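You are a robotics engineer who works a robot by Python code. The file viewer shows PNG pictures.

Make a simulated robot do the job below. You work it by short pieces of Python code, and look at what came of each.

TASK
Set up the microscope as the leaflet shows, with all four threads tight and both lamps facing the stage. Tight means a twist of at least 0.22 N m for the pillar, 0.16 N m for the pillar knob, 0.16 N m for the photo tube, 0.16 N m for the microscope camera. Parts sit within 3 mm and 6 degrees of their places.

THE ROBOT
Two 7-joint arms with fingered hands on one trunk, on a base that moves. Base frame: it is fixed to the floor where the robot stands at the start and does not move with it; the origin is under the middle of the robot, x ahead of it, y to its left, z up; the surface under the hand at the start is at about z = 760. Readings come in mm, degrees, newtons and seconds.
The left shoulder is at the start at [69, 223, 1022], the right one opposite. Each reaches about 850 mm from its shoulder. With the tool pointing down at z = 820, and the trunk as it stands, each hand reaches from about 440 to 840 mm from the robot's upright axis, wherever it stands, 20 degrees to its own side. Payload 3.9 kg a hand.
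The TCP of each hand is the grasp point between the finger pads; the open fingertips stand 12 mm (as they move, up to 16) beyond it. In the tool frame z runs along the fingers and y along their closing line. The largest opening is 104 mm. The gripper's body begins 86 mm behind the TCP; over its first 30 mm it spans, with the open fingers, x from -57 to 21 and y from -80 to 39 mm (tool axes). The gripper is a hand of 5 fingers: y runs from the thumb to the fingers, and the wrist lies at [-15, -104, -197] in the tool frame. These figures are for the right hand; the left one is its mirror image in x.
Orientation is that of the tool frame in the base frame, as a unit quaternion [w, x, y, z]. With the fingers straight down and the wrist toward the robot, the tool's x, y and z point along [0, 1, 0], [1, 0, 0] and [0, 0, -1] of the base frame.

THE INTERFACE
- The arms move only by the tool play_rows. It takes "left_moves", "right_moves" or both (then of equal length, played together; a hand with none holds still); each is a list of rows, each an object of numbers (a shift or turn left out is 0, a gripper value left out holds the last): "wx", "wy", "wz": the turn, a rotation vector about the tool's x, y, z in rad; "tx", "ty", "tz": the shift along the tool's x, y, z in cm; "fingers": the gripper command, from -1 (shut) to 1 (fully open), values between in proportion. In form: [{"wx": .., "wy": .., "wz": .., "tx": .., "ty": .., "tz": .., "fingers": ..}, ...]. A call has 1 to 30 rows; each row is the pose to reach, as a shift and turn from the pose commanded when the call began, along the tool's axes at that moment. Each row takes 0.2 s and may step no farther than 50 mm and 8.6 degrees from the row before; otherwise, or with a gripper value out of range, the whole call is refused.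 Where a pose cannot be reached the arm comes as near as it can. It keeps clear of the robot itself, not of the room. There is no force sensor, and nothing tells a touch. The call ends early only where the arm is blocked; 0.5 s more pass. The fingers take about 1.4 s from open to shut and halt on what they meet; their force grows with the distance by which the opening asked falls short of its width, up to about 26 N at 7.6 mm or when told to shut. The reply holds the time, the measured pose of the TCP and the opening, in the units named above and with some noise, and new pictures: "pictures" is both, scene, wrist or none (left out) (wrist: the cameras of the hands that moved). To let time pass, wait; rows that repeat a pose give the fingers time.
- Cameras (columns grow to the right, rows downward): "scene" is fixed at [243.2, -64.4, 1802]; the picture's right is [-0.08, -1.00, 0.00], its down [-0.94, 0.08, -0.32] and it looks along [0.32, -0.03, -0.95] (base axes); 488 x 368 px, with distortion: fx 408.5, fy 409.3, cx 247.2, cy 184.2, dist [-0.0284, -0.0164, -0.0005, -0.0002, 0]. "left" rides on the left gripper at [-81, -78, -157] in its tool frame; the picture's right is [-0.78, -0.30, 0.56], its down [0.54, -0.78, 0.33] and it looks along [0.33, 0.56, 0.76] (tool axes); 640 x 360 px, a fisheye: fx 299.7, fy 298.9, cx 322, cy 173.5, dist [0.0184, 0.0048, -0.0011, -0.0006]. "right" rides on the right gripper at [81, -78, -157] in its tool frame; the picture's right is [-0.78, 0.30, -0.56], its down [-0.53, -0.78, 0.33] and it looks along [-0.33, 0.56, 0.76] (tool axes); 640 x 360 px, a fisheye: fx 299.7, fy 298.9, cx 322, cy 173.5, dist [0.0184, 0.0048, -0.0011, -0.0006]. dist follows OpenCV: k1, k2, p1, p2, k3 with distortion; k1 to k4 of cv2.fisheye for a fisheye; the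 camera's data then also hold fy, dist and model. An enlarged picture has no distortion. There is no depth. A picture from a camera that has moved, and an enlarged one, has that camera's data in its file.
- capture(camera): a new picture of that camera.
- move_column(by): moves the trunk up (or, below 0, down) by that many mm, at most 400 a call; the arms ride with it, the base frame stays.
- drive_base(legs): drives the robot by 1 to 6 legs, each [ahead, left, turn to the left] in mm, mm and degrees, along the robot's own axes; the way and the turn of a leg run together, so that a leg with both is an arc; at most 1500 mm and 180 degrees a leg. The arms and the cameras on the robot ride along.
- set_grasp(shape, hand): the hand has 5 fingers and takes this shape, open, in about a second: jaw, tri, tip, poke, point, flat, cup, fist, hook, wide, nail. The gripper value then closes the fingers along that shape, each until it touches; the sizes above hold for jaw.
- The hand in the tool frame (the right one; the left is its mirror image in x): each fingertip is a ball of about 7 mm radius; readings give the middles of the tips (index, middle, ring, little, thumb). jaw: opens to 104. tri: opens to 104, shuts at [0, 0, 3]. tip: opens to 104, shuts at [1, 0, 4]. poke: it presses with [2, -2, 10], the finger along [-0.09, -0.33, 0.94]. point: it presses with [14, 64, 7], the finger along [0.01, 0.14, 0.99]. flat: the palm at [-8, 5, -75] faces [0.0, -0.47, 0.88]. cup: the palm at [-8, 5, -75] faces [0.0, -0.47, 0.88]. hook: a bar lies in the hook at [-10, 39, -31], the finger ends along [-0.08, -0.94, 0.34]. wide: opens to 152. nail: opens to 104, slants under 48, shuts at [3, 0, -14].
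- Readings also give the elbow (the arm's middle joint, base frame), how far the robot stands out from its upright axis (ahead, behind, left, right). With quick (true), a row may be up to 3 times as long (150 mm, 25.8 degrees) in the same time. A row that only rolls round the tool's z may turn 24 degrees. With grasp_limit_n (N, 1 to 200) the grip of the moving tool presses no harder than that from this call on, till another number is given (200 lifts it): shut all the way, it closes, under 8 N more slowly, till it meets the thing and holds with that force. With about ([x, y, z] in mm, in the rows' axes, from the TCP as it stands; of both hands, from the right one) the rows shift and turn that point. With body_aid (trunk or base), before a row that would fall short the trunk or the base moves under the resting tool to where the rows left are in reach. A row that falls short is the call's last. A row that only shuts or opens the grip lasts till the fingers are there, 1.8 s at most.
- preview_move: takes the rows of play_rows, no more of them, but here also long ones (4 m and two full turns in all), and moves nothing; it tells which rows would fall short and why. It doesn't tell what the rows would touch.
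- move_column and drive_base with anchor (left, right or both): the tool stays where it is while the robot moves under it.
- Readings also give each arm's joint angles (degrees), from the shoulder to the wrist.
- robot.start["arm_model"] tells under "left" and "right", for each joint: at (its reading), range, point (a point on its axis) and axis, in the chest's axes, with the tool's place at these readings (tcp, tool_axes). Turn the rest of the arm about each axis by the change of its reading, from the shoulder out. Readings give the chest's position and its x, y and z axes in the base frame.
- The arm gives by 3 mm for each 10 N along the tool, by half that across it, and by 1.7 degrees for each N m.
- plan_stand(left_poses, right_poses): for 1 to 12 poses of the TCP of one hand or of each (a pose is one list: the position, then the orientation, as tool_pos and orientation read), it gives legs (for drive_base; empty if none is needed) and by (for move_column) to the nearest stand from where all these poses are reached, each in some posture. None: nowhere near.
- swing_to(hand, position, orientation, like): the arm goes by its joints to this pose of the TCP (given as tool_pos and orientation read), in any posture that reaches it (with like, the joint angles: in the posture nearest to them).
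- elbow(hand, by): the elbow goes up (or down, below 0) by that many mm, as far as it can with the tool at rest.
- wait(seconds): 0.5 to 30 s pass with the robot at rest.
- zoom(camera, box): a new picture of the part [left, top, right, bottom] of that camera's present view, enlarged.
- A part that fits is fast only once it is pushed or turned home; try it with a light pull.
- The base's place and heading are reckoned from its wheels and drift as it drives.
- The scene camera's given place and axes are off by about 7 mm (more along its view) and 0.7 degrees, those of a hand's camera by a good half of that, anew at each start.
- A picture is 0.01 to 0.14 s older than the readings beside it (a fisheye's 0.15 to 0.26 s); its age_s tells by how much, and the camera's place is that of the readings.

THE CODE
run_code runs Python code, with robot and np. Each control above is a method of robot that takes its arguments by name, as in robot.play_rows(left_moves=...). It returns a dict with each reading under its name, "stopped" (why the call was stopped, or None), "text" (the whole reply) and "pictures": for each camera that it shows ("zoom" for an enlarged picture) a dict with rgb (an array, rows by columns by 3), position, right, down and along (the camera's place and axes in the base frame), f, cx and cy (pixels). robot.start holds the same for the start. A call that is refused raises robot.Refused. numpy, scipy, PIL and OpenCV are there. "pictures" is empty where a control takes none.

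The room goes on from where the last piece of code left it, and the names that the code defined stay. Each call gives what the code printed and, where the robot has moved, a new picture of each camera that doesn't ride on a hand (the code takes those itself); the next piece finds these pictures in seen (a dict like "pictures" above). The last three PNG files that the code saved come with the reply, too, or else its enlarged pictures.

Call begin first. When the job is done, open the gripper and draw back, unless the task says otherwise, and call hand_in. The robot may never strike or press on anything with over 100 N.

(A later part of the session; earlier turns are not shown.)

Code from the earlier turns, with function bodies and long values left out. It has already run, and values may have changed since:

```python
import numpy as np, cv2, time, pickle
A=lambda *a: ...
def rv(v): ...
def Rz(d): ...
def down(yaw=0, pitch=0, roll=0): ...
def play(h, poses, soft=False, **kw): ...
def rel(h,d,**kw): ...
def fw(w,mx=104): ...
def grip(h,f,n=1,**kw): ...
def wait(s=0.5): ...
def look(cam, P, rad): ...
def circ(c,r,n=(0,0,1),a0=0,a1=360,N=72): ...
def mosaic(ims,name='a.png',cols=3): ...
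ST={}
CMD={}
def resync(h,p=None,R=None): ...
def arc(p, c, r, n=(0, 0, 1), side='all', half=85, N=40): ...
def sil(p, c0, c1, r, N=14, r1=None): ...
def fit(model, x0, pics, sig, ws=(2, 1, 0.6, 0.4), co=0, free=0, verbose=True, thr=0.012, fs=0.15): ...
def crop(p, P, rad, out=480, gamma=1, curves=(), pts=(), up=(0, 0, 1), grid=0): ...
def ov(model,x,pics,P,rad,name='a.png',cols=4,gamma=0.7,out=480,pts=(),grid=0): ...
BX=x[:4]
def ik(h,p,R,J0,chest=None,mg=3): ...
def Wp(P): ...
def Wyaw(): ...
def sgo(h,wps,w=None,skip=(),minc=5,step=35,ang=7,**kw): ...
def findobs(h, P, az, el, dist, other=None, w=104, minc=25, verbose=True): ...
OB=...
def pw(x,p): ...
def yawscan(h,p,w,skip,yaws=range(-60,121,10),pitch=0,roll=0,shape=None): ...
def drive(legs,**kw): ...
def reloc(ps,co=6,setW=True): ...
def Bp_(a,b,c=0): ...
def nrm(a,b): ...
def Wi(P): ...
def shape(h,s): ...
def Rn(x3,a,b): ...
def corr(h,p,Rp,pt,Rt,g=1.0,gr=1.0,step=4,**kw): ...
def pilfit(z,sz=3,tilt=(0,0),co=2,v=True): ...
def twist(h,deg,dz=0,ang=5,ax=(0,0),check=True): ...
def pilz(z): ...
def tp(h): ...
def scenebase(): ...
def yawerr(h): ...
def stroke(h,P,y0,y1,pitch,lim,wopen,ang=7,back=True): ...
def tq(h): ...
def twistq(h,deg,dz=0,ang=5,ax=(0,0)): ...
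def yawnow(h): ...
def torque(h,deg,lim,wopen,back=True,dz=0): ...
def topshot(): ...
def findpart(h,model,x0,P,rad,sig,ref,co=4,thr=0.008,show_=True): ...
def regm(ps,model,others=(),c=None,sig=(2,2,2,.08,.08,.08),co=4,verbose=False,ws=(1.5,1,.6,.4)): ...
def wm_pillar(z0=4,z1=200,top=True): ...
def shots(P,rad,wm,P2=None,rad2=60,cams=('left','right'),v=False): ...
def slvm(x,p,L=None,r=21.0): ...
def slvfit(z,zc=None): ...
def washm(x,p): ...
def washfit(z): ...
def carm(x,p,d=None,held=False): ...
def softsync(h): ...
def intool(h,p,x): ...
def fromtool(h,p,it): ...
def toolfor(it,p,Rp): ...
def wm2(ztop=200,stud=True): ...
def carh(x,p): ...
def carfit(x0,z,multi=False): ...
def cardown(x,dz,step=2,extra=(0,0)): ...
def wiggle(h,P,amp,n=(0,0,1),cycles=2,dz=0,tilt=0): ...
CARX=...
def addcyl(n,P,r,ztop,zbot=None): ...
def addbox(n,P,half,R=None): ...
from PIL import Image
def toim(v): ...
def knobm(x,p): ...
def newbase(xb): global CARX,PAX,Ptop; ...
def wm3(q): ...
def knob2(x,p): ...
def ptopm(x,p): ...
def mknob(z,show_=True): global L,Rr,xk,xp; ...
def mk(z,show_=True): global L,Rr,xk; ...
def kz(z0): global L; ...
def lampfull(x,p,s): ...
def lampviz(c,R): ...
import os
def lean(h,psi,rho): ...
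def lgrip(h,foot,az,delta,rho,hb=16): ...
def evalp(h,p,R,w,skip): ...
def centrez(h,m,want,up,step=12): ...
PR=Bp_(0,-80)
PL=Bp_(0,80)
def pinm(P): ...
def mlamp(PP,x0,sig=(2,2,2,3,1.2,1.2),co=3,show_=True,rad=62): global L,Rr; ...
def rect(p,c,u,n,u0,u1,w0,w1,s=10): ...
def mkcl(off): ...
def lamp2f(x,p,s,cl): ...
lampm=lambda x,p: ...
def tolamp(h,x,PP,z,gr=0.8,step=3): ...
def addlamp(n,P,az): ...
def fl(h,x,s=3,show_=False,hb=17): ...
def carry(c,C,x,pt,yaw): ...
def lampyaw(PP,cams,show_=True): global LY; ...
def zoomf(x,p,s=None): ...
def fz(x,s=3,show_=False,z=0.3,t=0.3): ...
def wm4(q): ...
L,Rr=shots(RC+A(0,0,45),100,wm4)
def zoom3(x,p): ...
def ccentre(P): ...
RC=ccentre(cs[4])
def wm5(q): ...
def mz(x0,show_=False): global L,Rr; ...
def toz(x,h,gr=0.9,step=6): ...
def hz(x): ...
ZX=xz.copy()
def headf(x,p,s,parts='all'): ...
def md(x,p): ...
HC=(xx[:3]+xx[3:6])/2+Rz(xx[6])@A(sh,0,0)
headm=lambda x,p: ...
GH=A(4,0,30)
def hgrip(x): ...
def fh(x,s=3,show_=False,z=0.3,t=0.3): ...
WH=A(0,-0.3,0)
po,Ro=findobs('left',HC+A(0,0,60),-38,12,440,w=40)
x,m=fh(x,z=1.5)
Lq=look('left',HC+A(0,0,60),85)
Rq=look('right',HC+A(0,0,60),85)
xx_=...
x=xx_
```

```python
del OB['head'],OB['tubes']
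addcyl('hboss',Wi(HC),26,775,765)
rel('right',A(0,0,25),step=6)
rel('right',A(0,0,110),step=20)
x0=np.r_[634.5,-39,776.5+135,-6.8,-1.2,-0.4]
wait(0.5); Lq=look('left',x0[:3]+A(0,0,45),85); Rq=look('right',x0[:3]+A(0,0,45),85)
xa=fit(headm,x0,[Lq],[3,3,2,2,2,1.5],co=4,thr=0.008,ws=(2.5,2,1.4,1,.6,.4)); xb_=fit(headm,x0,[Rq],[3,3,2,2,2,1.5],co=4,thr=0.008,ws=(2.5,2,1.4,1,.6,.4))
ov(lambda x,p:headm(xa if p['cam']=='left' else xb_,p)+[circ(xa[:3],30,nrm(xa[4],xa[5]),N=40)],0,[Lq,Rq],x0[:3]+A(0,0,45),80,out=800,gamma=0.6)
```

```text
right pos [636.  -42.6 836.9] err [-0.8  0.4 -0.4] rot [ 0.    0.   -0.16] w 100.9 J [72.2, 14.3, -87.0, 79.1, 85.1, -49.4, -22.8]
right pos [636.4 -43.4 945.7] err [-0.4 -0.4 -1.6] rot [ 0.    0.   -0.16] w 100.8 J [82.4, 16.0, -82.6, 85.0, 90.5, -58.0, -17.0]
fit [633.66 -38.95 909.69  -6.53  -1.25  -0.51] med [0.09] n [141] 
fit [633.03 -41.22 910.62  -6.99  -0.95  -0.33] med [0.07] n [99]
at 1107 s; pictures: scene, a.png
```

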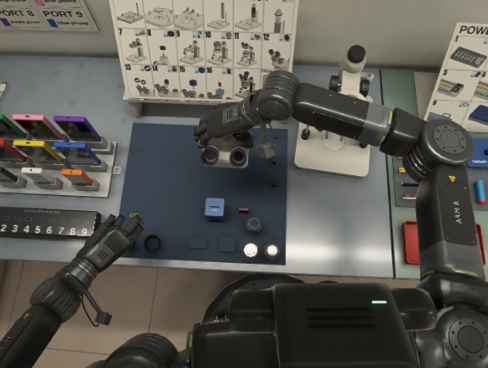

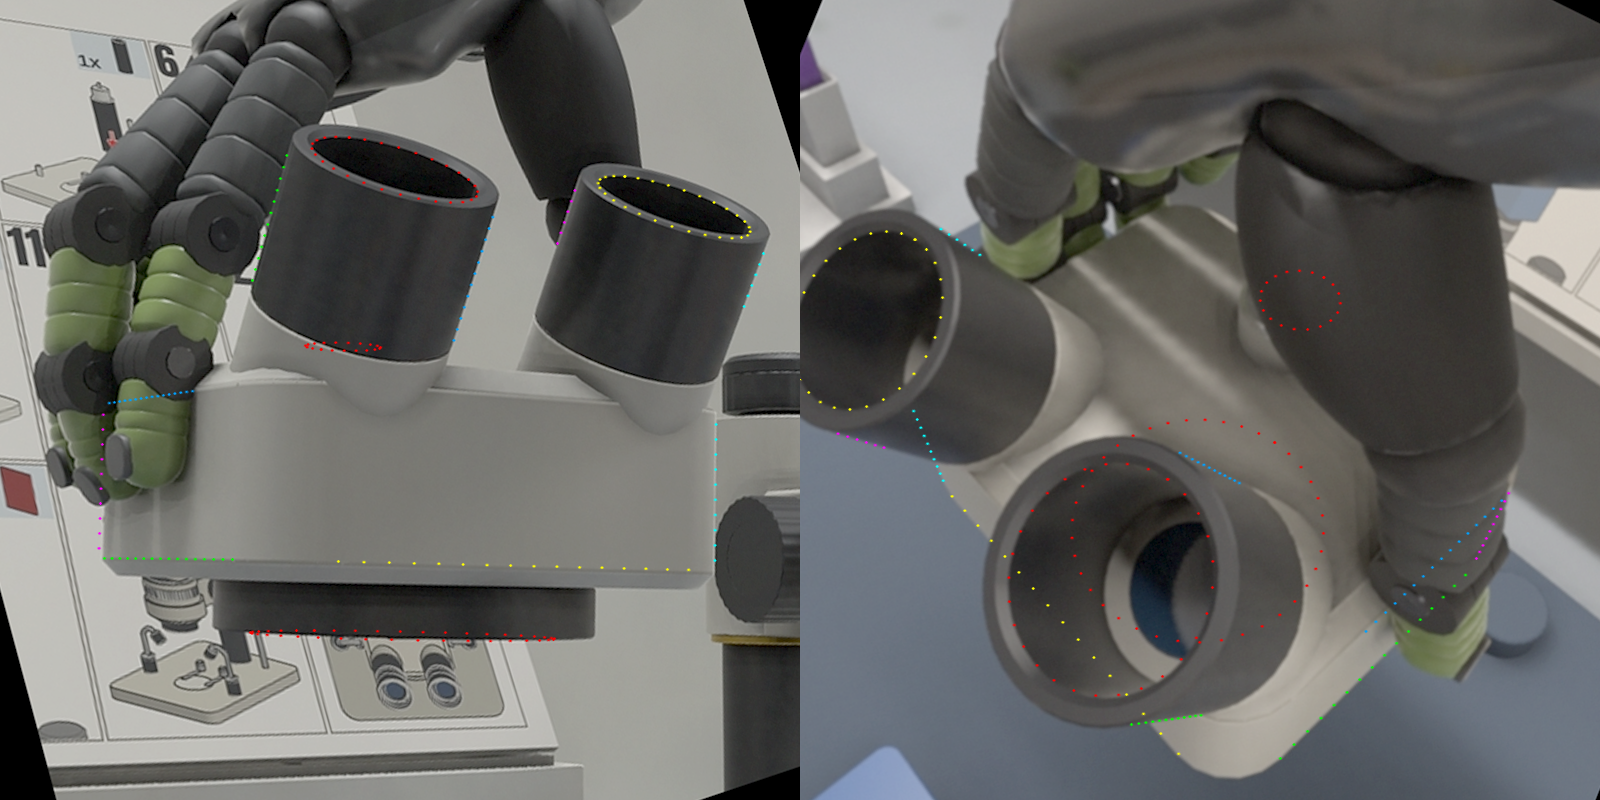

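```python
def head2(x,p,dx=0):
    R=Rn(x[3],x[4],x[5]); c=A(x[:3])+R[:,0]*dx; n=R[:,2]; cs=headm(x,p)
    if p['cam']=='left': cs+=sil(p,c+n*1.5,c+n*8.5,38,6)+[arc(p,c,37.6,n,'near',70,20)]
    return cs
y=fit(lambda y,p:head2(y[:6],p,y[6]),np.r_[xa,0],[Lq],[1,1,1,1,1,1,2],thr=0.008)
ZN=nrm(ZX[4],ZX[5]); ZT=ZX[:3]+ZN*96; print(ZT,ZX)
c,C=CMD['right']
sgo('right',[(A(630,-100,1045),C),(A(660,-260,1050),C),(ZT+A(4,-1,36+30),Rz(-6.5)@C)],w=105,step=25,ang=5)
po,Ro=findobs('left',ZT+A(0,0,-25),-50,8,500,w=40)
sgo('left',[(A(560,150,980),Ro),(po,Ro)],w=40)
```

```text
fit [634.13 -39.63 909.78  -6.65  -1.08  -0.53   0.45] med [0.1] n [179] 
[ 705.726  -332.0762  971.4967] [ 706.7211 -332.6644  875.5036   76.7361   -0.5939    0.3511]
clearance (52.5, 'boss', 40, 14, 16) other arm 212
right pos [ 709.8 -334.5 1038.4] err [ 0.1 -1.4  0.9] rot [-0.13 -0.1   0.24] w 100.8 J [87.2, 45.2, -70.7, 77.5, 108.9, -78.0, -44.9]
obs [545. -23. 931.] ((91.7, 'cam', 40), 275, array([ 61.,  72., -91., 131., -25., -10.,  94.]), (50, -90)) 46
clearance (78.8, 'phones', 43, 0, 12) other arm 276
left pos [545.8 -22.2 928. ] err [ 0.4  1.  -2.8] rot [ 0.24  0.02 -0.04] w 39.8 J [37.6, 70.9, -65.2, 131.8, 15.9, -9.5, 48.8]
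at 1115 s; pictures: scene
```

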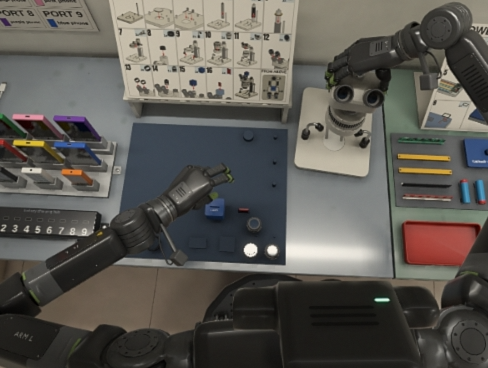

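```python
def bossm(x,p):
    c=A(x[:3]); n=ZN
    cs=[arc(p,c-n*12.55,43.3,n,'near',60,24),arc(p,c-n*30.4,43.6,n,'near',60,24)]+sil(p,c-n*11,c-n*4,43,5)
    if p['cam']=='left': cs+=sil(p,c+n*1,c+n*6,25.1,6)+sil(p,c-n*39,c-n*32,43,5)
    return cs
def wm6(q): return wm4(q)+([c for i,c in enumerate(carh(CARX,q)) if i in (1,2,5,6,7)] if q['cam']=='left' else [])
def mh(x0,show_=False,rad=88):
    global L,Rr,ZTm
    Cn=x0[:3]+A(-5,0,25)
    L,Rr=shots(Cn,rad+4,wm6)
    ZTm=fit(bossm,ZT,[L,Rr],[0.7,0.7,0.7],thr=0.008,verbose=False,ws=(1.4,1,.6,.4))
    x=fit(lambda x,p:head2(x,p,0.3),x0,[L,Rr],[2,2,2,1.5,1.2,1.2],co=3,thr=0.008,verbose=True,ws=(2.5,2,1.4,1,.6,.4))
    e=x[:3]-ZTm; h=e@ZN; e=e-ZN*h
    print('boss',(ZTm-ZT).round(2),'off',e[:2].round(2),'above',round(h,2),'yaw err',round(x[3]-CARX[3],1),'tilt err',(x[4:]-ZX[4:6]).round(2))
    if show_: ov(lambda x,p:head2(x,p,0.3)+bossm(ZTm,p),x,[L,Rr],Cn,rad,out=800,gamma=0.7)
    return x
xh=mh(np.r_[ZT+A(0,0,30),-13.3,-1.1,-0.4],True)
```

```text
fit [ 708.96 -329.23 1000.93  -12.81   -0.77   -0.69] med [0.16, 0.2] n [149, 101] 
boss [ 0.45 -0.2  -0.  ] off [3.09 2.86] above 29.42 yaw err 0.6 tilt err [-0.17 -1.04]
at 1115 s; pictures: scene, a.png
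```

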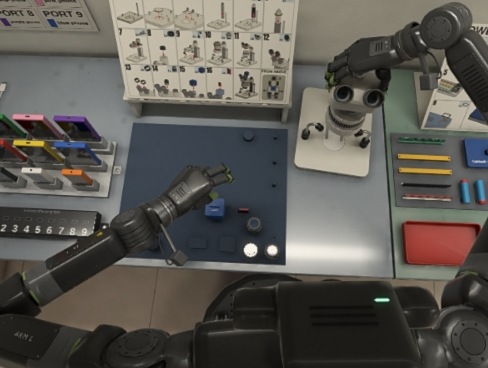

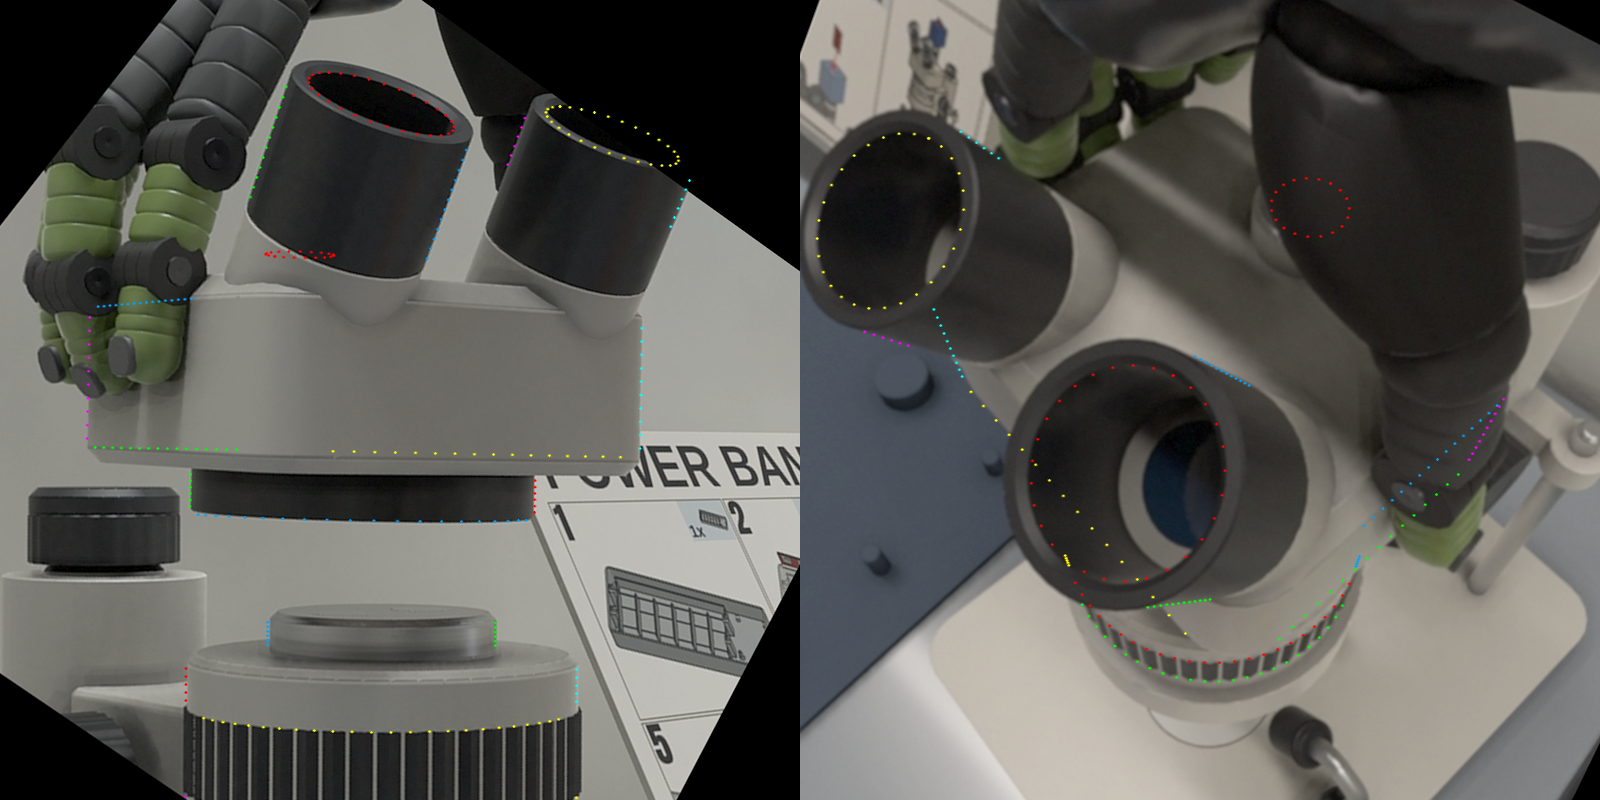

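```python
def toh(x,h,gr=0.9,step=6):
    pt=ZTm+ZN*h; corr('right',x[:3],Rn(*x[3:6]),pt,Rn(CARX[3],ZX[4],ZX[5]-0.15),gr=gr,step=step); return np.r_[pt,CARX[3],ZX[4],ZX[5]-0.15]
xh=mh(toh(xh,14))
xh=mh(toh(xh,10),True)
```

```text
right pos [ 707.8 -335.3 1022.8] err [0.9 0.2 0.7] rot [ 0.2  -0.32  0.25] w 100.8 J [85.3, 46.4, -71.0, 79.6, 107.8, -76.3, -44.4]
fit [ 704.94 -332.05  986.09  -13.65   -1.27    0.24] med [0.12, 0.13] n [153, 104] 
boss [ 0.12 -0.36 -0.  ] off [-0.76  0.29] above 14.61 yaw err -0.2 tilt err [-0.68 -0.11]
right pos [ 708.2 -335.8 1017.4] err [ 0.1  0.1 -0.1] rot [ 0.26 -0.13  0.07] w 100.9 J [85.0, 45.8, -71.1, 78.5, 107.9, -76.6, -44.8]
fit [ 705.81 -332.53  981.59  -13.22   -0.14    0.13] med [0.22, 0.25] n [158, 107] 
boss [ 0.2  -0.4  -0.07] off [-0.01 -0.12] above 10.16 yaw err 0.2 tilt err [ 0.46 -0.22]
at 1118 s; pictures: scene, a.png
```

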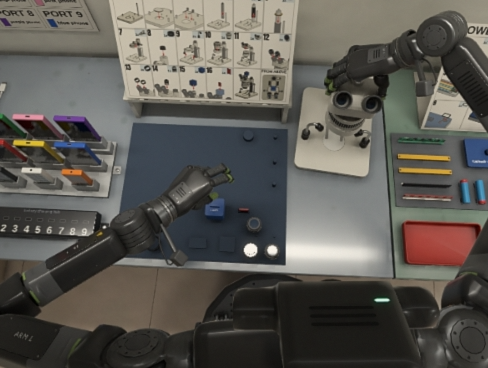

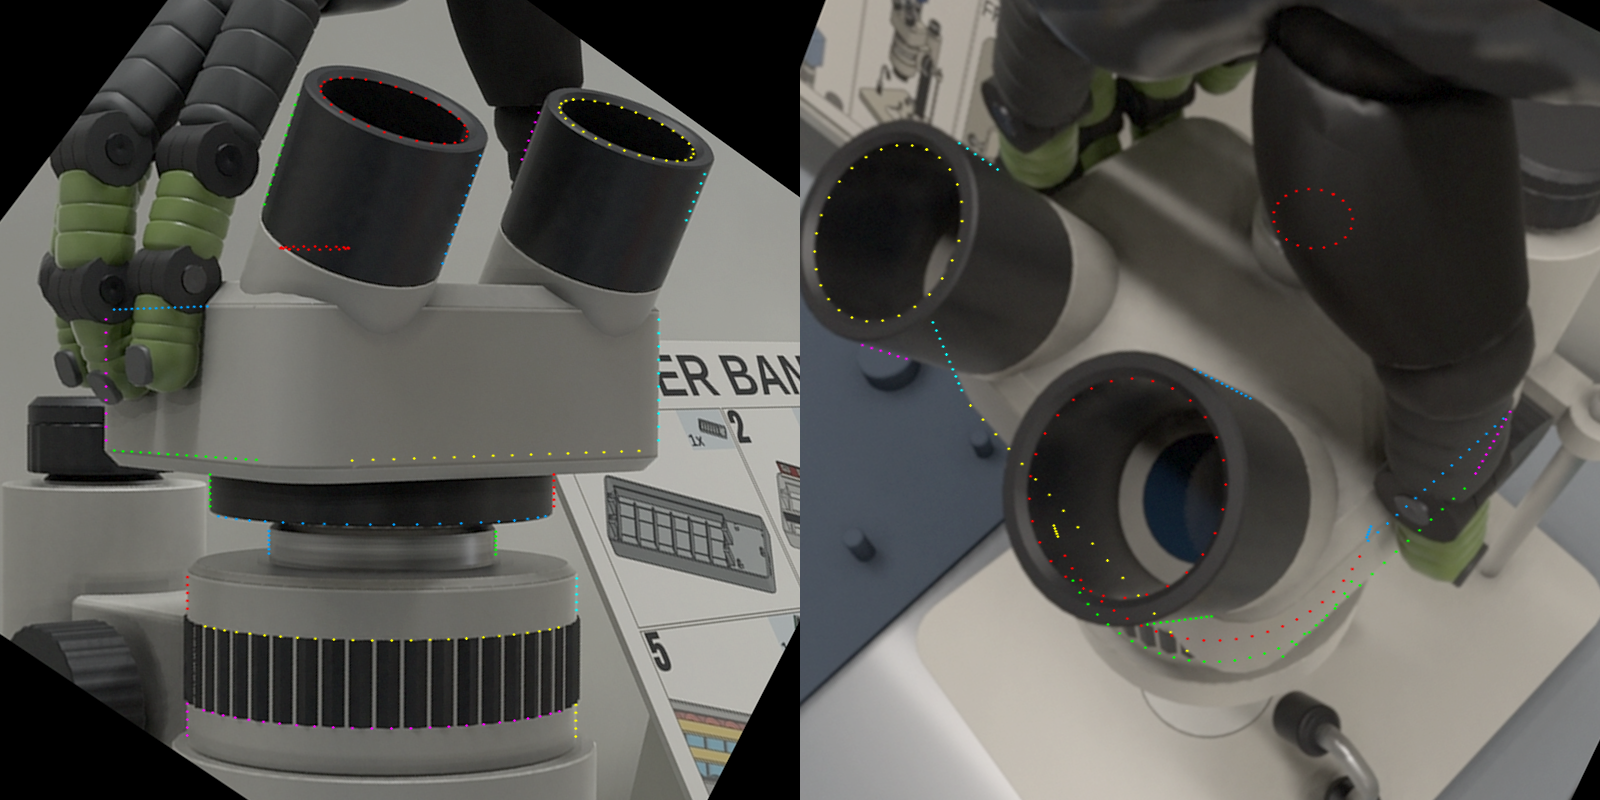

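```python
xh=mh(toh(xh,4.5,gr=0.5,step=2))
if (xh[:3]-ZTm)@ZN<6:
    xh=mh(toh(xh,0.5,gr=0.5,step=2),True)
```

```text
right pos [ 707.8 -337.1 1012.1] err [-0.2 -1.3  0.3] rot [0.31 0.21 0.19] w 100.9 J [84.2, 46.0, -71.1, 78.9, 107.7, -76.0, -45.0]
fit [ 705.48 -332.55  975.41  -13.38   -0.36    0.19] med [0.17, 0.18] n [161, 105] 
boss [0.39 0.15 0.03] off [-0.59 -0.64] above 3.88 yaw err 0.1 tilt err [ 0.23 -0.16]
right pos [ 708.1 -335.7 1009.1] err [-0.4 -0.6  0.6] rot [0.2  0.34 0.22] w 100.9 J [83.9, 45.7, -71.2, 78.4, 107.5, -75.8, -45.3]
fit [ 705.82 -331.89  971.98  -13.73   -0.06   -0.03] med [0.19, 0.15] n [175, 107] 
boss [0.01 0.22 0.07] off [ 0.09 -0.04] above 0.41 yaw err -0.3 tilt err [ 0.54 -0.38]
at 1121 s; pictures: scene, a.png
```

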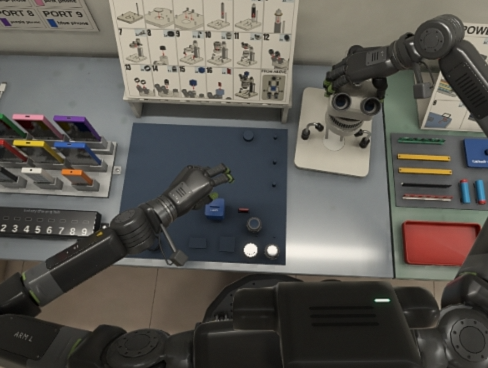

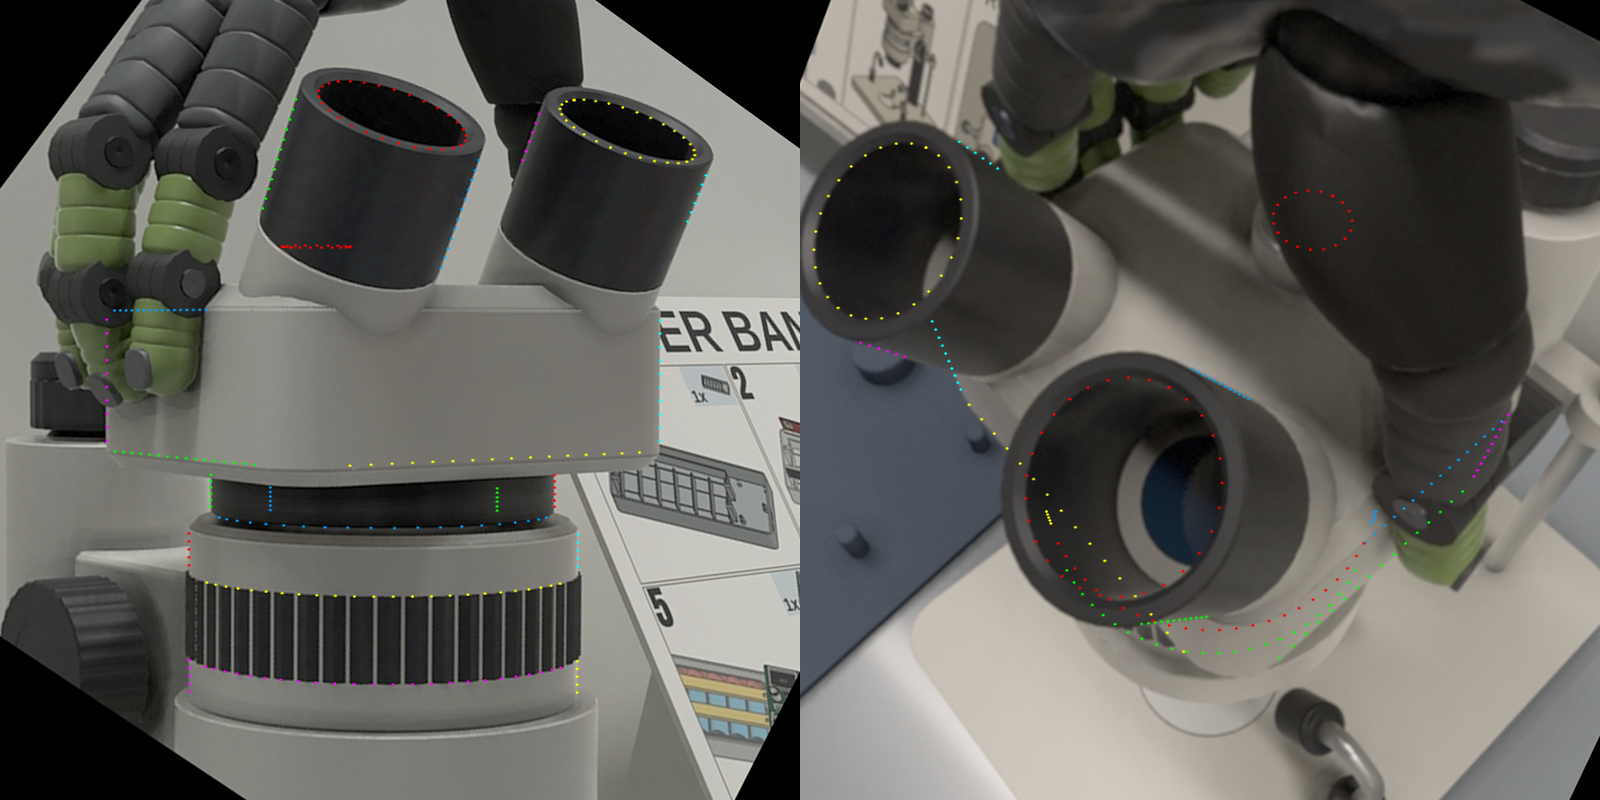

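```python
rel('right',A(0,0,-3.5),step=2)
xh=mh(xh)
rel('right',A(0,0,2.0),step=2)
c,C=CMD['right']
r=play('right',[(c,C,fw(a,152)) for a in (98,104,110,118,126,126)]); print(r['right_gripper_width'])
xh=mh(xh,True)
```

```text
right pos [ 708.8 -334.7 1007.7] err [0.3 0.4 2.7] rot [0.32 0.33 0.22] w 100.9 J [83.7, 45.8, -71.1, 78.4, 107.5, -75.6, -45.4]
fit [ 705.22 -332.26  970.99  -13.65    0.13    0.07] med [0.16, 0.16] n [162, 110] 
boss [ 0.13 -0.19  0.11] off [-0.64  0.01] above -0.61 yaw err -0.2 tilt err [ 0.73 -0.28]
right pos [ 708.4 -334.9 1007.7] err [-0.1  0.2  0.7] rot [0.2  0.34 0.22] w 100.9 J [83.7, 45.8, -71.1, 78.5, 107.4, -75.7, -45.4]
124.5
fit [ 705.3  -332.86  971.02  -13.44    0.03    0.02] med [0.17, 0.14] n [167, 114] 
boss [-0.16 -0.49  0.1 ] off [-0.28 -0.29] above -0.58 yaw err 0.0 tilt err [ 0.62 -0.33]
at 1126 s; pictures: scene, a.png
```

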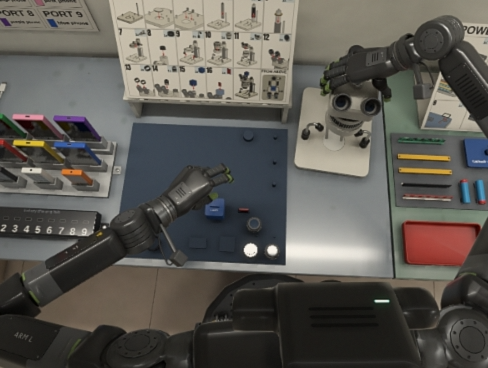

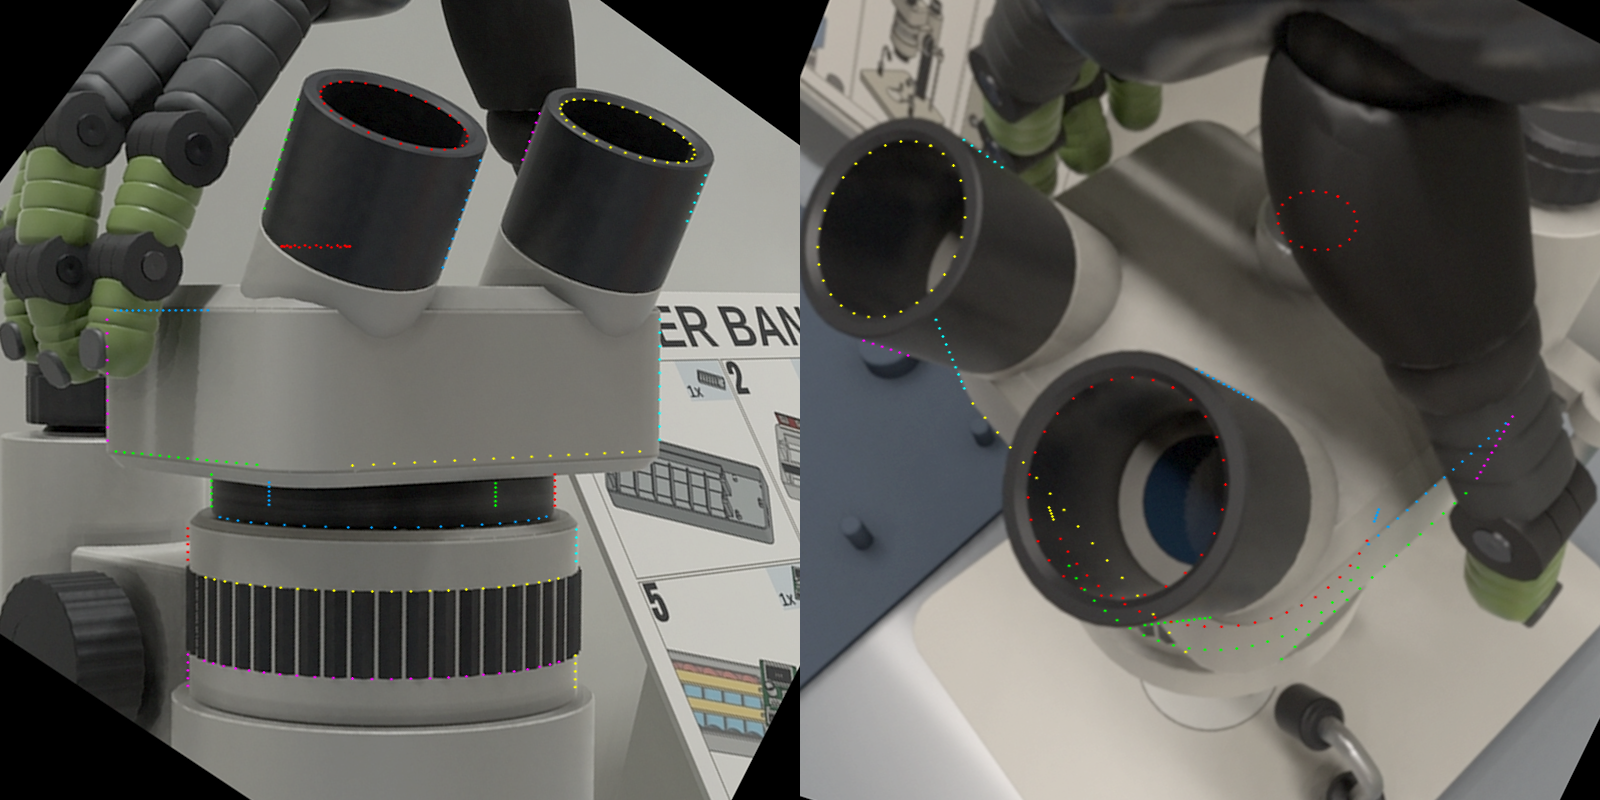

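```python
HX=xh.copy(); HX[4:]=0
rel('right',A(0,0,105),step=15)
def Hp(a,b=0,c=0): return HX[:3]+Rn(*HX[3:6])@A(a,b,c)
TAX=Rn(*HX[3:6])@A(-0.5,0,np.sqrt(3)/2)
addbox('head',Wi(Hp(0,0,27)),A(42,52,24),Rz(HX[3]-Wyaw()))
for n_,sy in (('tubeL',1),('tubeR',-1)):
    for k,d in enumerate((3,14,25)): P_=Hp(-45.4,sy*31,82.8)-TAX*d; addcyl(n_+str(k),Wi(P_),17.5,P_[2]+11,P_[2]-11)
addcyl('port',Wi(Hp(26.3,0,50)),12,HX[2]+60,HX[2]+48)
print(OB['head'])
c,C=CMD['right']
sgo('right',[(A(620,-380,1130),C),(A(580,-400,1080),down(40))],w=126)
shape('right','tri'); grip('right',fw(56))
for k in ('eye1','eye2','tube','cam','card','cup1','cup2'): print(k,OB[k][:4] if OB[k][0]=='cyl' else OB[k][1])
Cn=Wp(A(460,-90,785))
po,Ro=findobs('left',Cn,-75,35,400,w=40)
sgo('left',[(A(560,100,980),Ro),(po,Ro)],w=40); wait(0.5)
a=look('left',Cn,125); mosaic([crop(a,Cn,120,out=1000,gamma=0.6)],cols=1)
```

```text
right pos [ 709.6 -334.6 1112.8] err [1.1 0.5 0.8] rot [0.3  0.21 0.11] w 124.5 J [94.8, 42.6, -68.9, 73.1, 110.6, -86.1, -41.4]
('box', array([ 702.404 , -339.6962,  998.0168]), array([[ 0.9691,  0.2468,  0.    ],
       [-0.2468,  0.9691,  0.    ],
       [ 0.    ,  0.    ,  1.    ]]), array([42., 52., 24.]))
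clearance (6.8, 'tubeR0', 10, 8, 9) other arm 293
right pos [ 580.5 -400.7 1080.2] err [ 0.5 -0.7  0.2] rot [-0.36  0.04 -0.05] w 124.5 J [88.3, 75.6, -65.8, 119.3, 96.0, -71.7, 5.6]
right width 48.9 tips [[9.6, 31.8, 3.3], [-8.5, 32.1, 4.2], [-24.9, -7.1, -56.7], [-35.8, -8.8, -63.3], [-0.1, -29.3, 2.8]]
eye1 ('cyl', 483.6, -97.2, 18.5)
eye2 ('cyl', 413.2, -135.7, 18.5)
tube ('cyl', 420, -83.3, 17)
cam [534.  -2. 790.]
card [521. -76. 780.]
cup1 ('cyl', 468, 228, 21)
cup2 ('cyl', 457, 161, 21)
obs [493. 140. 890.] ((92.0, 'phones', 61), 477, array([ 120.,   86., -141.,  121.,  -54.,   40.,   96.]), (50, -90)) 62
clearance (92.0, 'phones', 61, 10, 11) other arm 345
left pos [493.9 141.5 888.5] err [ 0.8  1.  -1.4] rot [-0.24 -0.21  0.22] w 39.8 J [117.9, 87.8, -138.1, 121.0, -55.1, 40.9, 96.8]
at 1138 s; pictures: scene, a.png
```

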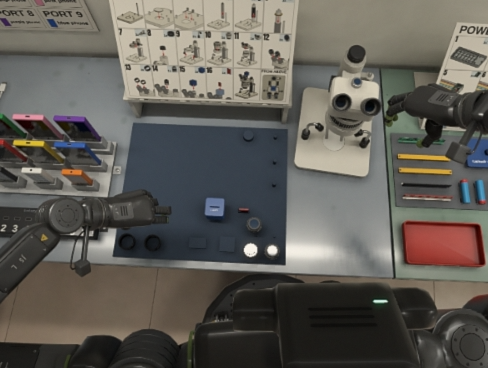

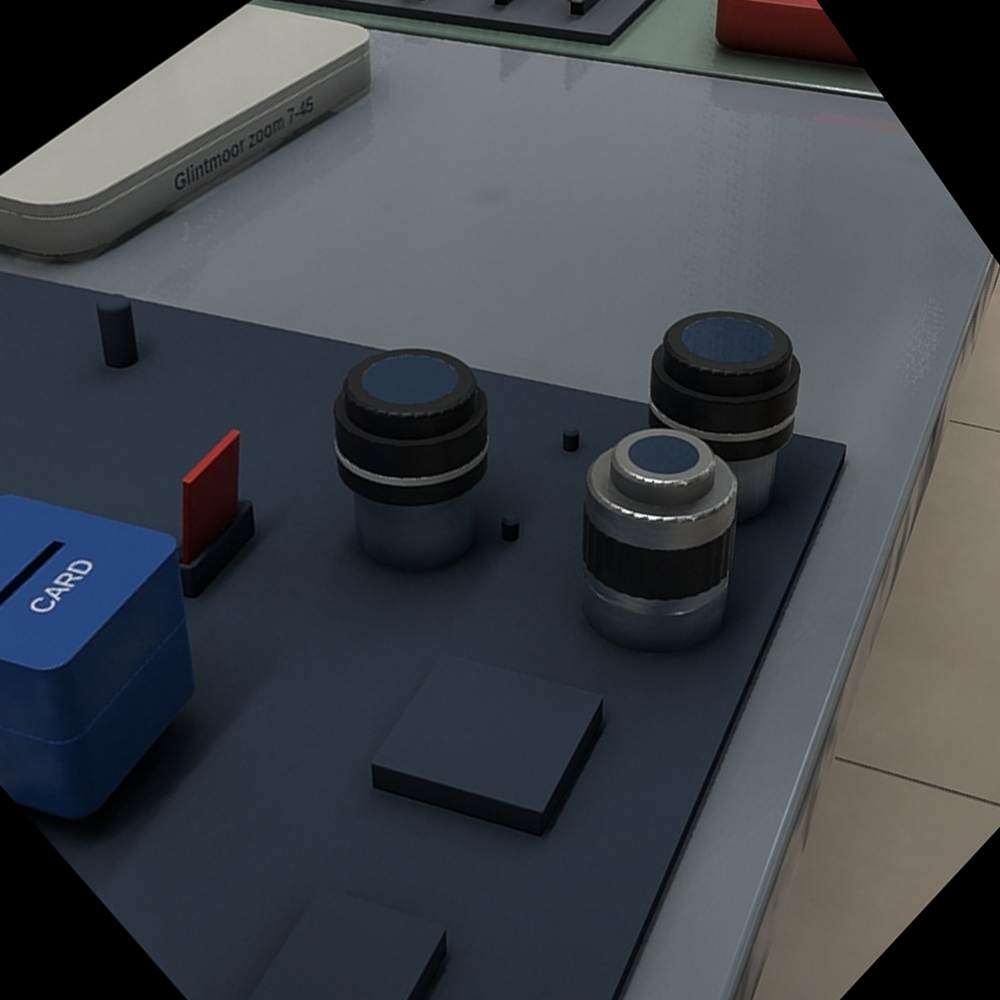

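```python
print(Wp(A(OB['ring'][1],OB['ring'][2],931)),Wp(OB['head'][1]),ST['W'])
E1=Wp(A(483.6,-97.2,765)); E2=Wp(A(413.2,-135.7,765)); PT=Wp(A(420,-83.3,765)); print(E1,E2,PT)
RT=Rn(*HX[3:6])@rv(A(0,-np.radians(30),0)); print(RT[:,2],TAX)
LIM=np.array(robot.start['arm_model']['right']['range'])
def reach(h,p,R,seeds=None):
    best=None
    for J0 in (seeds or [A(80,20,-90,90,60,-50,30),A(90,60,-110,120,20,-40,80),A(60,50,-70,110,70,-40,-10)]):
        J,ok=ik(h,p,R,J0)
        if ok:
            mg=np.minimum(J-LIM[:,0],LIM[:,1]-J).min()
            if best is None or mg>best: best=mg
    return None if best is None else int(best)
for dx in (0,100,180):
    print('back',dx)
    for nm,E in (('E1',E1),('E2',E2),('PT',PT)):
        print(' ',nm,[(y,reach('right',E+A(dx,0,35),down(y))) for y in range(-30,121,15)])
    for sy in (1,-1):
        M=Hp(-45.4,sy*31,82.8)
        print('  tube',sy,[(y,reach('right',M+TAX*12+A(dx,0,0),RT@down(y)),reach('right',M+TAX*55+A(dx,0,0),RT@down(y))) for y in range(-30,121,15)])
for nm,E in (('eye1',E1),('eye2',E2)): yawscan('right',E+A(0,0,35),52,(nm,'mat','table'),yaws=range(-30,121,15),shape='tri')
```

```text
[ 705.7452 -332.9251  931.    ] [ 703.8631 -336.2825  998.0168] (array([[ 1.    , -0.0074,  0.    ],
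       [ 0.0074,  1.    ,  0.    ],
       [ 0.    ,  0.    ,  1.    ]]), array([-1.0336, -1.7896,  0.    ]))
[483.2719 -95.4109 765.    ] [ 413.1585 -134.4304  765.    ] [419.5709 -81.9816 765.    ]
[-0.4863  0.1162  0.866 ] [-0.4863  0.1162  0.866 ]
back 0
  E1 [(-30, 4), (-15, 4), (0, 14), (15, 22), (30, 21), (45, 21), (60, 23), (75, 27), (90, 32), (105, 38), (120, 44)]
  E2 [(-30, 5), (-15, 5), (0, 3), (15, 9), (30, 7), (45, 8), (60, 9), (75, 12), (90, 17), (105, 22), (120, 27)]
  PT [(-30, 5), (-15, 5), (0, 3), (15, 14), (30, 15), (45, 14), (60, 16), (75, 18), (90, 22), (105, 27), (120, 33)]
  tube 1 [(-30, 3, 3), (-15, 4, 3), (0, 13, 10), (15, 11, 8), (30, 12, 9), (45, 14, 11), (60, 17, 15), (75, 22, 20), (90, 28, 25), (105, 34, 31), (120, 40, 37)]
  tube -1 [(-30, 4, 3), (-15, 9, 6), (0, 7, 4), (15, 7, 3), (30, 8, 5), (45, 11, 8), (60, 16, 13), (75, 21, 18), (90, 27, 24), (105, 32, 30), (120, 38, 35)]
back 100
  E1 [(-30, 10), (-15, 19), (0, 30), (15, 37), (30, 36), (45, 38), (60, 41), (75, 46), (90, 47), (105, 44), (120, 39)]
  E2 [(-30, 3), (-15, 10), (0, 21), (15, 21), (30, 20), (45, 22), (60, 25), (75, 29), (90, 34), (105, 40), (120, 47)]
  PT [(-30, 4), (-15, 9), (0, 20), (15, 28), (30, 27), (45, 28), (60, 31), (75, 35), (90, 40), (105, 46), (120, 42)]
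  tube 1 [(-30, 10, 6), (-15, 20, 16), (0, 31, 28), (15, 32, 29), (30, 33, 29), (45, 36, 32), (60, 40, 36), (75, 46, 42), (90, 52, 48), (105, 53, 50), (120, 43, 40)]
  tube -1 [(-30, 13, 9), (-15, 24, 20), (0, 28, 24), (15, 28, 24), (30, 29, 26), (45, 33, 29), (60, 38, 34), (75, 43, 40), (90, 50, 46), (105, 51, 48), (120, 41, 38)]
back 180
  E1 [(-30, 21), (-15, 29), (0, 35), (15, 39), (30, 42), (45, 44), (60, 44), (75, 42), (90, 39), (105, 35), (120, 28)]
  E2 [(-30, 12), (-15, 22), (0, 33), (15, 34), (30, 34), (45, 36), (60, 40), (75, 45), (90, 52), (105, 49), (120, 44)]
  PT [(-30, 12), (-15, 21), (0, 32), (15, 38), (30, 41), (45, 42), (60, 46), (75, 45), (90, 43), (105, 40), (120, 36)]
  tube 1 [(-30, 23, 19), (-15, 33, 28), (0, 44, 40), (15, 49, 45), (30, 53, 48), (45, 56, 52), (60, 60, 57), (75, 60, 62), (90, 56, 57), (105, 49, 47), (120, 38, 36)]
  tube -1 [(-30, 25, 21), (-15, 35, 31), (0, 45, 43), (15, 47, 42), (30, 49, 44), (45, 53, 48), (60, 58, 53), (75, 63, 60), (90, 59, 55), (105, 47, 45), (120, 36, 35)]
[(-30, 7.1, 'tube'), (-15, 0.5, 'card'), (0, -8.1, 'card'), (15, -5.5, 'card'), (30, -7.8, 'card'), (45, -4.8, 'card'), (60, 1.0, 'card'), (75, 9.2, 'card'), (90, 18.4, 'card'), (105, 24.5, 'riser'), (120, 14.5, 'tube')]
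[(-30, 25.4, 'tube'), (-15, 22.7, 'eye1'), (0, 14.5, 'eye1'), (15, 10.9, 'eye1'), (30, 9.1, 'tube'), (45, -1.4, 'tube'), (60, -10.0, 'tube'), (75, -10.6, 'tube'), (90, -11.0, 'tube'), (105, -10.0, 'tube'), (120, -2.2, 'tube')]
at 1138 s; pictures: none, as the robot has not moved
```

```python
for k in ['pknob','peg1','peg2','zoomb','boss','hboss','port']+[a+b for a in ('lampR','lampL') for b in ('','n','b','h')]+[a+b for a in ('tubeL','tubeR') for b in '012']:
    o=OB[k]; q=Wp(A(o[1],o[2],0)); OB[k]=('cyl',q[0],q[1])+tuple(o[3:])
addbox('head',Hp(0,0,27),A(42,52,24),Rz(HX[3])); print(Wp(OB['head'][1]),OB['head'][2][:,0],Wp(A(OB['port'][1],OB['port'][2],0)),Hp(26.3))
HXL=(Rz(-BX[3])@(HX[:3]-BX[:3]),HX[3]-BX[3]); ZXL=(Rz(-BX[3])@(ZX[:3]-BX[:3]),ZX[3]-BX[3])
def rebase(xb):
    global HX,ZX,ZT,PL,PR,RT,TAX,RC
    newbase(xb); HX=np.r_[BX[:3]+Rz(BX[3])@HXL[0],BX[3]+HXL[1],0,0]; ZX=np.r_[BX[:3]+Rz(BX[3])@ZXL[0],BX[3]+ZXL[1],ZX[4:]]; ZT=ZX[:3]+ZN*96
    PL=Bp_(0,80); PR=Bp_(0,-80); RT=Rn(*HX[3:6])@rv(A(0,-np.radians(30),0)); TAX=RT[:,2]
drive([[-105,0,0]]); softsync('right'); softsync('left')
po,Ro=findobs('left',Bp_(0,0,150),-50,22,560,w=40)
sgo('left',[(A(500,120,980),CMD['left'][1]),(po,Ro)],w=40); wait(0.5)
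a=look('left',Bp_(30,0,20),135)
xb=reloc([a]); rebase(xb)
L,=shots(Hp(0,0,20),110,wm6,cams=('left',))
xh=fit(lambda x,p:head2(x,p,0.3),HX,[L],[1,1,1,1.5,0.5,0.5],co=1.5,thr=0.008); print(HX)
ov(lambda x,p:head2(x,p,0.3)+bossm(ZT,p),xh,[L],Hp(0,0,20),105,out=800,gamma=0.7)
```

```text
[ 705.2969 -332.8581  998.0168] [ 0.9709 -0.2396  0.    ] [ 730.8766 -338.9713    0.    ] [ 730.8766 -338.9713  971.0168]
robot [63.8, -133.8, 0.5] chest [46.0, -135.8, 1176.7] out [470.0, 373.0, 617.0, 607.0]
left pos [385.9 141.3 890.7] err [-0.7 -1.9  0.8] rot [-0.23 -0.21  0.02] w 39.8 J [117.9, 87.9, -138.2, 121.0, -55.1, 40.9, 96.8]
right pos [ 472.3 -400.7 1080.9] err [-3.1 -3.7  0.9] rot [-0.36  0.04 -0.25] w 54.7 J [93.1, 75.9, -70.4, 119.2, 97.0, -71.0, 5.5]
obs [ 536.  -26. 1095.] ((228.7, 'phones', 70), 297, array([ 96.,  67., -99., 119.,   2.,   5.,  83.]), (110, 30)) 59
clearance (118.2, 'cup2', 40, 0, 12) other arm 303
left pos [ 534.7  -23.5 1095.8] err [-1.4  2.1  0.4] rot [-0.11 -0.02  0.33] w 39.8 J [94.8, 68.5, -96.2, 120.2, -15.0, 4.9, 100.2]
fit [ 705.93 -333.51  780.22  -13.47] med [0.15] n [171] 
fit [ 705.08 -332.53  971.06  -13.52   -0.21   -0.01] med [0.08] n [184] 
[ 705.4851 -333.4399  971.0168  -13.5882    0.        0.    ]
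at 1145 s; pictures: scene, a.png
```

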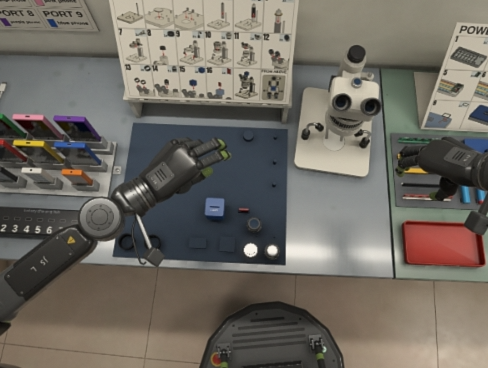

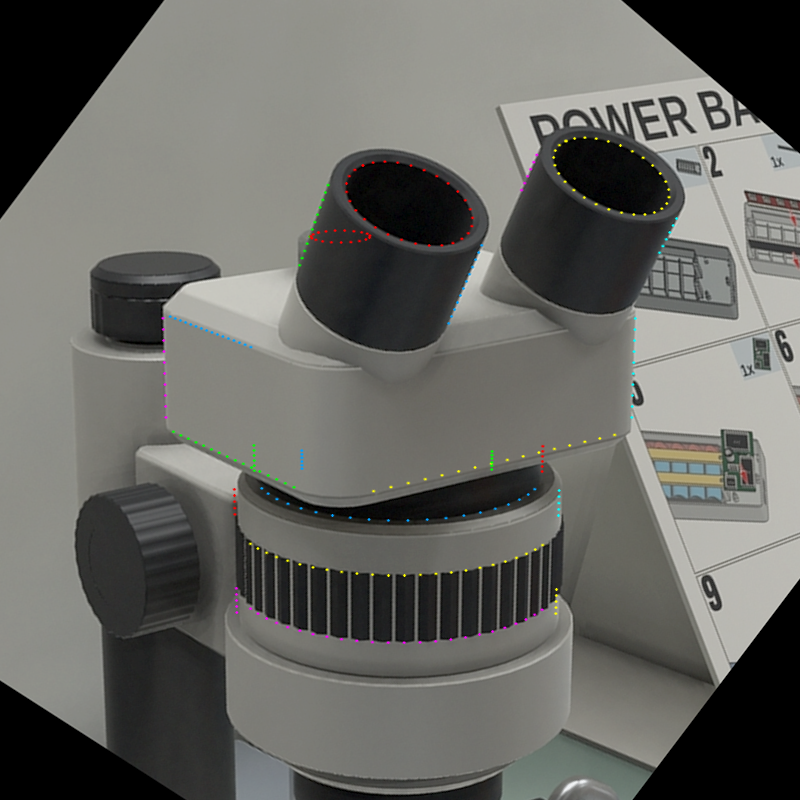

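```python
E1=Wp(A(483.6,-97.2,765)); E2=Wp(A(413.2,-135.7,765)); PT=Wp(A(420,-83.3,765))
def eyef(x,p,s,held=False):
    n=nrm(x[3],x[4]); c=A(x[:3]); rb,z1,r1,zg,z2,r2,z3,rl=s
    cs=[circ(c+n*z3,rl,n,N=30),arc(p,c+n*(z1+0.3),r1,n,'near',70,20),arc(p,c+n*zg,r1,n,'near',60,16)]
    cs+=sil(p,c+n*(z1+1.5),c+n*(z2-1.5),r1,8)+sil(p,c+n*2,c+n*12,rb,6)+[arc(p,c+n*0.8,rb,n,'near',70,20)]
    return cs
ES=A(14.7,23,18.3,29,39,16,46,11.4)
Y=-22
sgo('right',[(A(470,-300,1000),down(10)),(E2+A(0,0,130),down(Y))],w=55); resync('right',E2+A(0,0,100),down(Y))
po,Ro=findobs('left',E2+A(0,0,30),-85,22,430,w=40)
sgo('left',[(A(500,100,1000),Ro),(po,Ro)],w=40); wait(0.5)
EV=[look('left',E2+A(0,0,24),45),look('right',E2+A(0,0,24),45),look('left',E1+A(0,0,24),45)]
for i,p in enumerate(EV): p['kk']=i
md=lambda x,p:eyef(np.r_[x[2*p['kk']:2*p['kk']+2],765,0,0],p,x[6:])
xx=fit(md,np.r_[E2[:2],E2[:2],E1[:2],ES],EV,np.r_[[2]*6,0.4,1,0.4,1,0.01,0.01,1,0.3],co=3,thr=0.006)
ims=[]
for p,P_ in zip(EV,(E2,E2,E1)):
    ov(md,xx,[p],P_+A(0,0,24),40,out=600,gamma=0.55,name='t.png'); ims.append(np.array(Image.open('t.png')))
mosaic(ims,cols=3); os.remove('t.png')
```

```text
clearance (74.8, 'eye2', 0, 10, 11) other arm 72
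right pos [ 412.6 -132.7  894.2] err [-1.3  1.6 -0.8] rot [-0.38  0.16 -0.02] w 54.7 J [88.5, 9.3, -102.8, 121.6, 53.8, -107.5, 134.1]
right pos [ 413.4 -134.6  864.3] err [-0.5 -0.3 -0.7] rot [0.09 0.06 0.08] w 54.7 J [86.4, 9.1, -106.6, 120.0, 50.2, -104.7, 135.2]
obs [490. 121. 886.] ((68.0, 'phones', 61), 146, array([ 71.,  72., -89.,  97., -33.,  52.,  56.]), (50, -90)) 32
clearance (68.0, 'phones', 61, 11, 12) other arm 102
left pos [490. 122. 886.] err [ 0.1  0.7 -0.4] rot [-0.33 -0.    0.02] w 39.8 J [76.8, 72.4, -96.3, 96.9, -29.7, 51.3, 53.7]
fit [ 413.4  -131.14  411.33 -134.24  483.08  -92.83   14.73   22.42   18.24   28.53   39.     16.     46.62   11.34] med [0.05, 0.11, 0.04] n [87, 100, 111]
at 1153 s; pictures: scene, a.png
```

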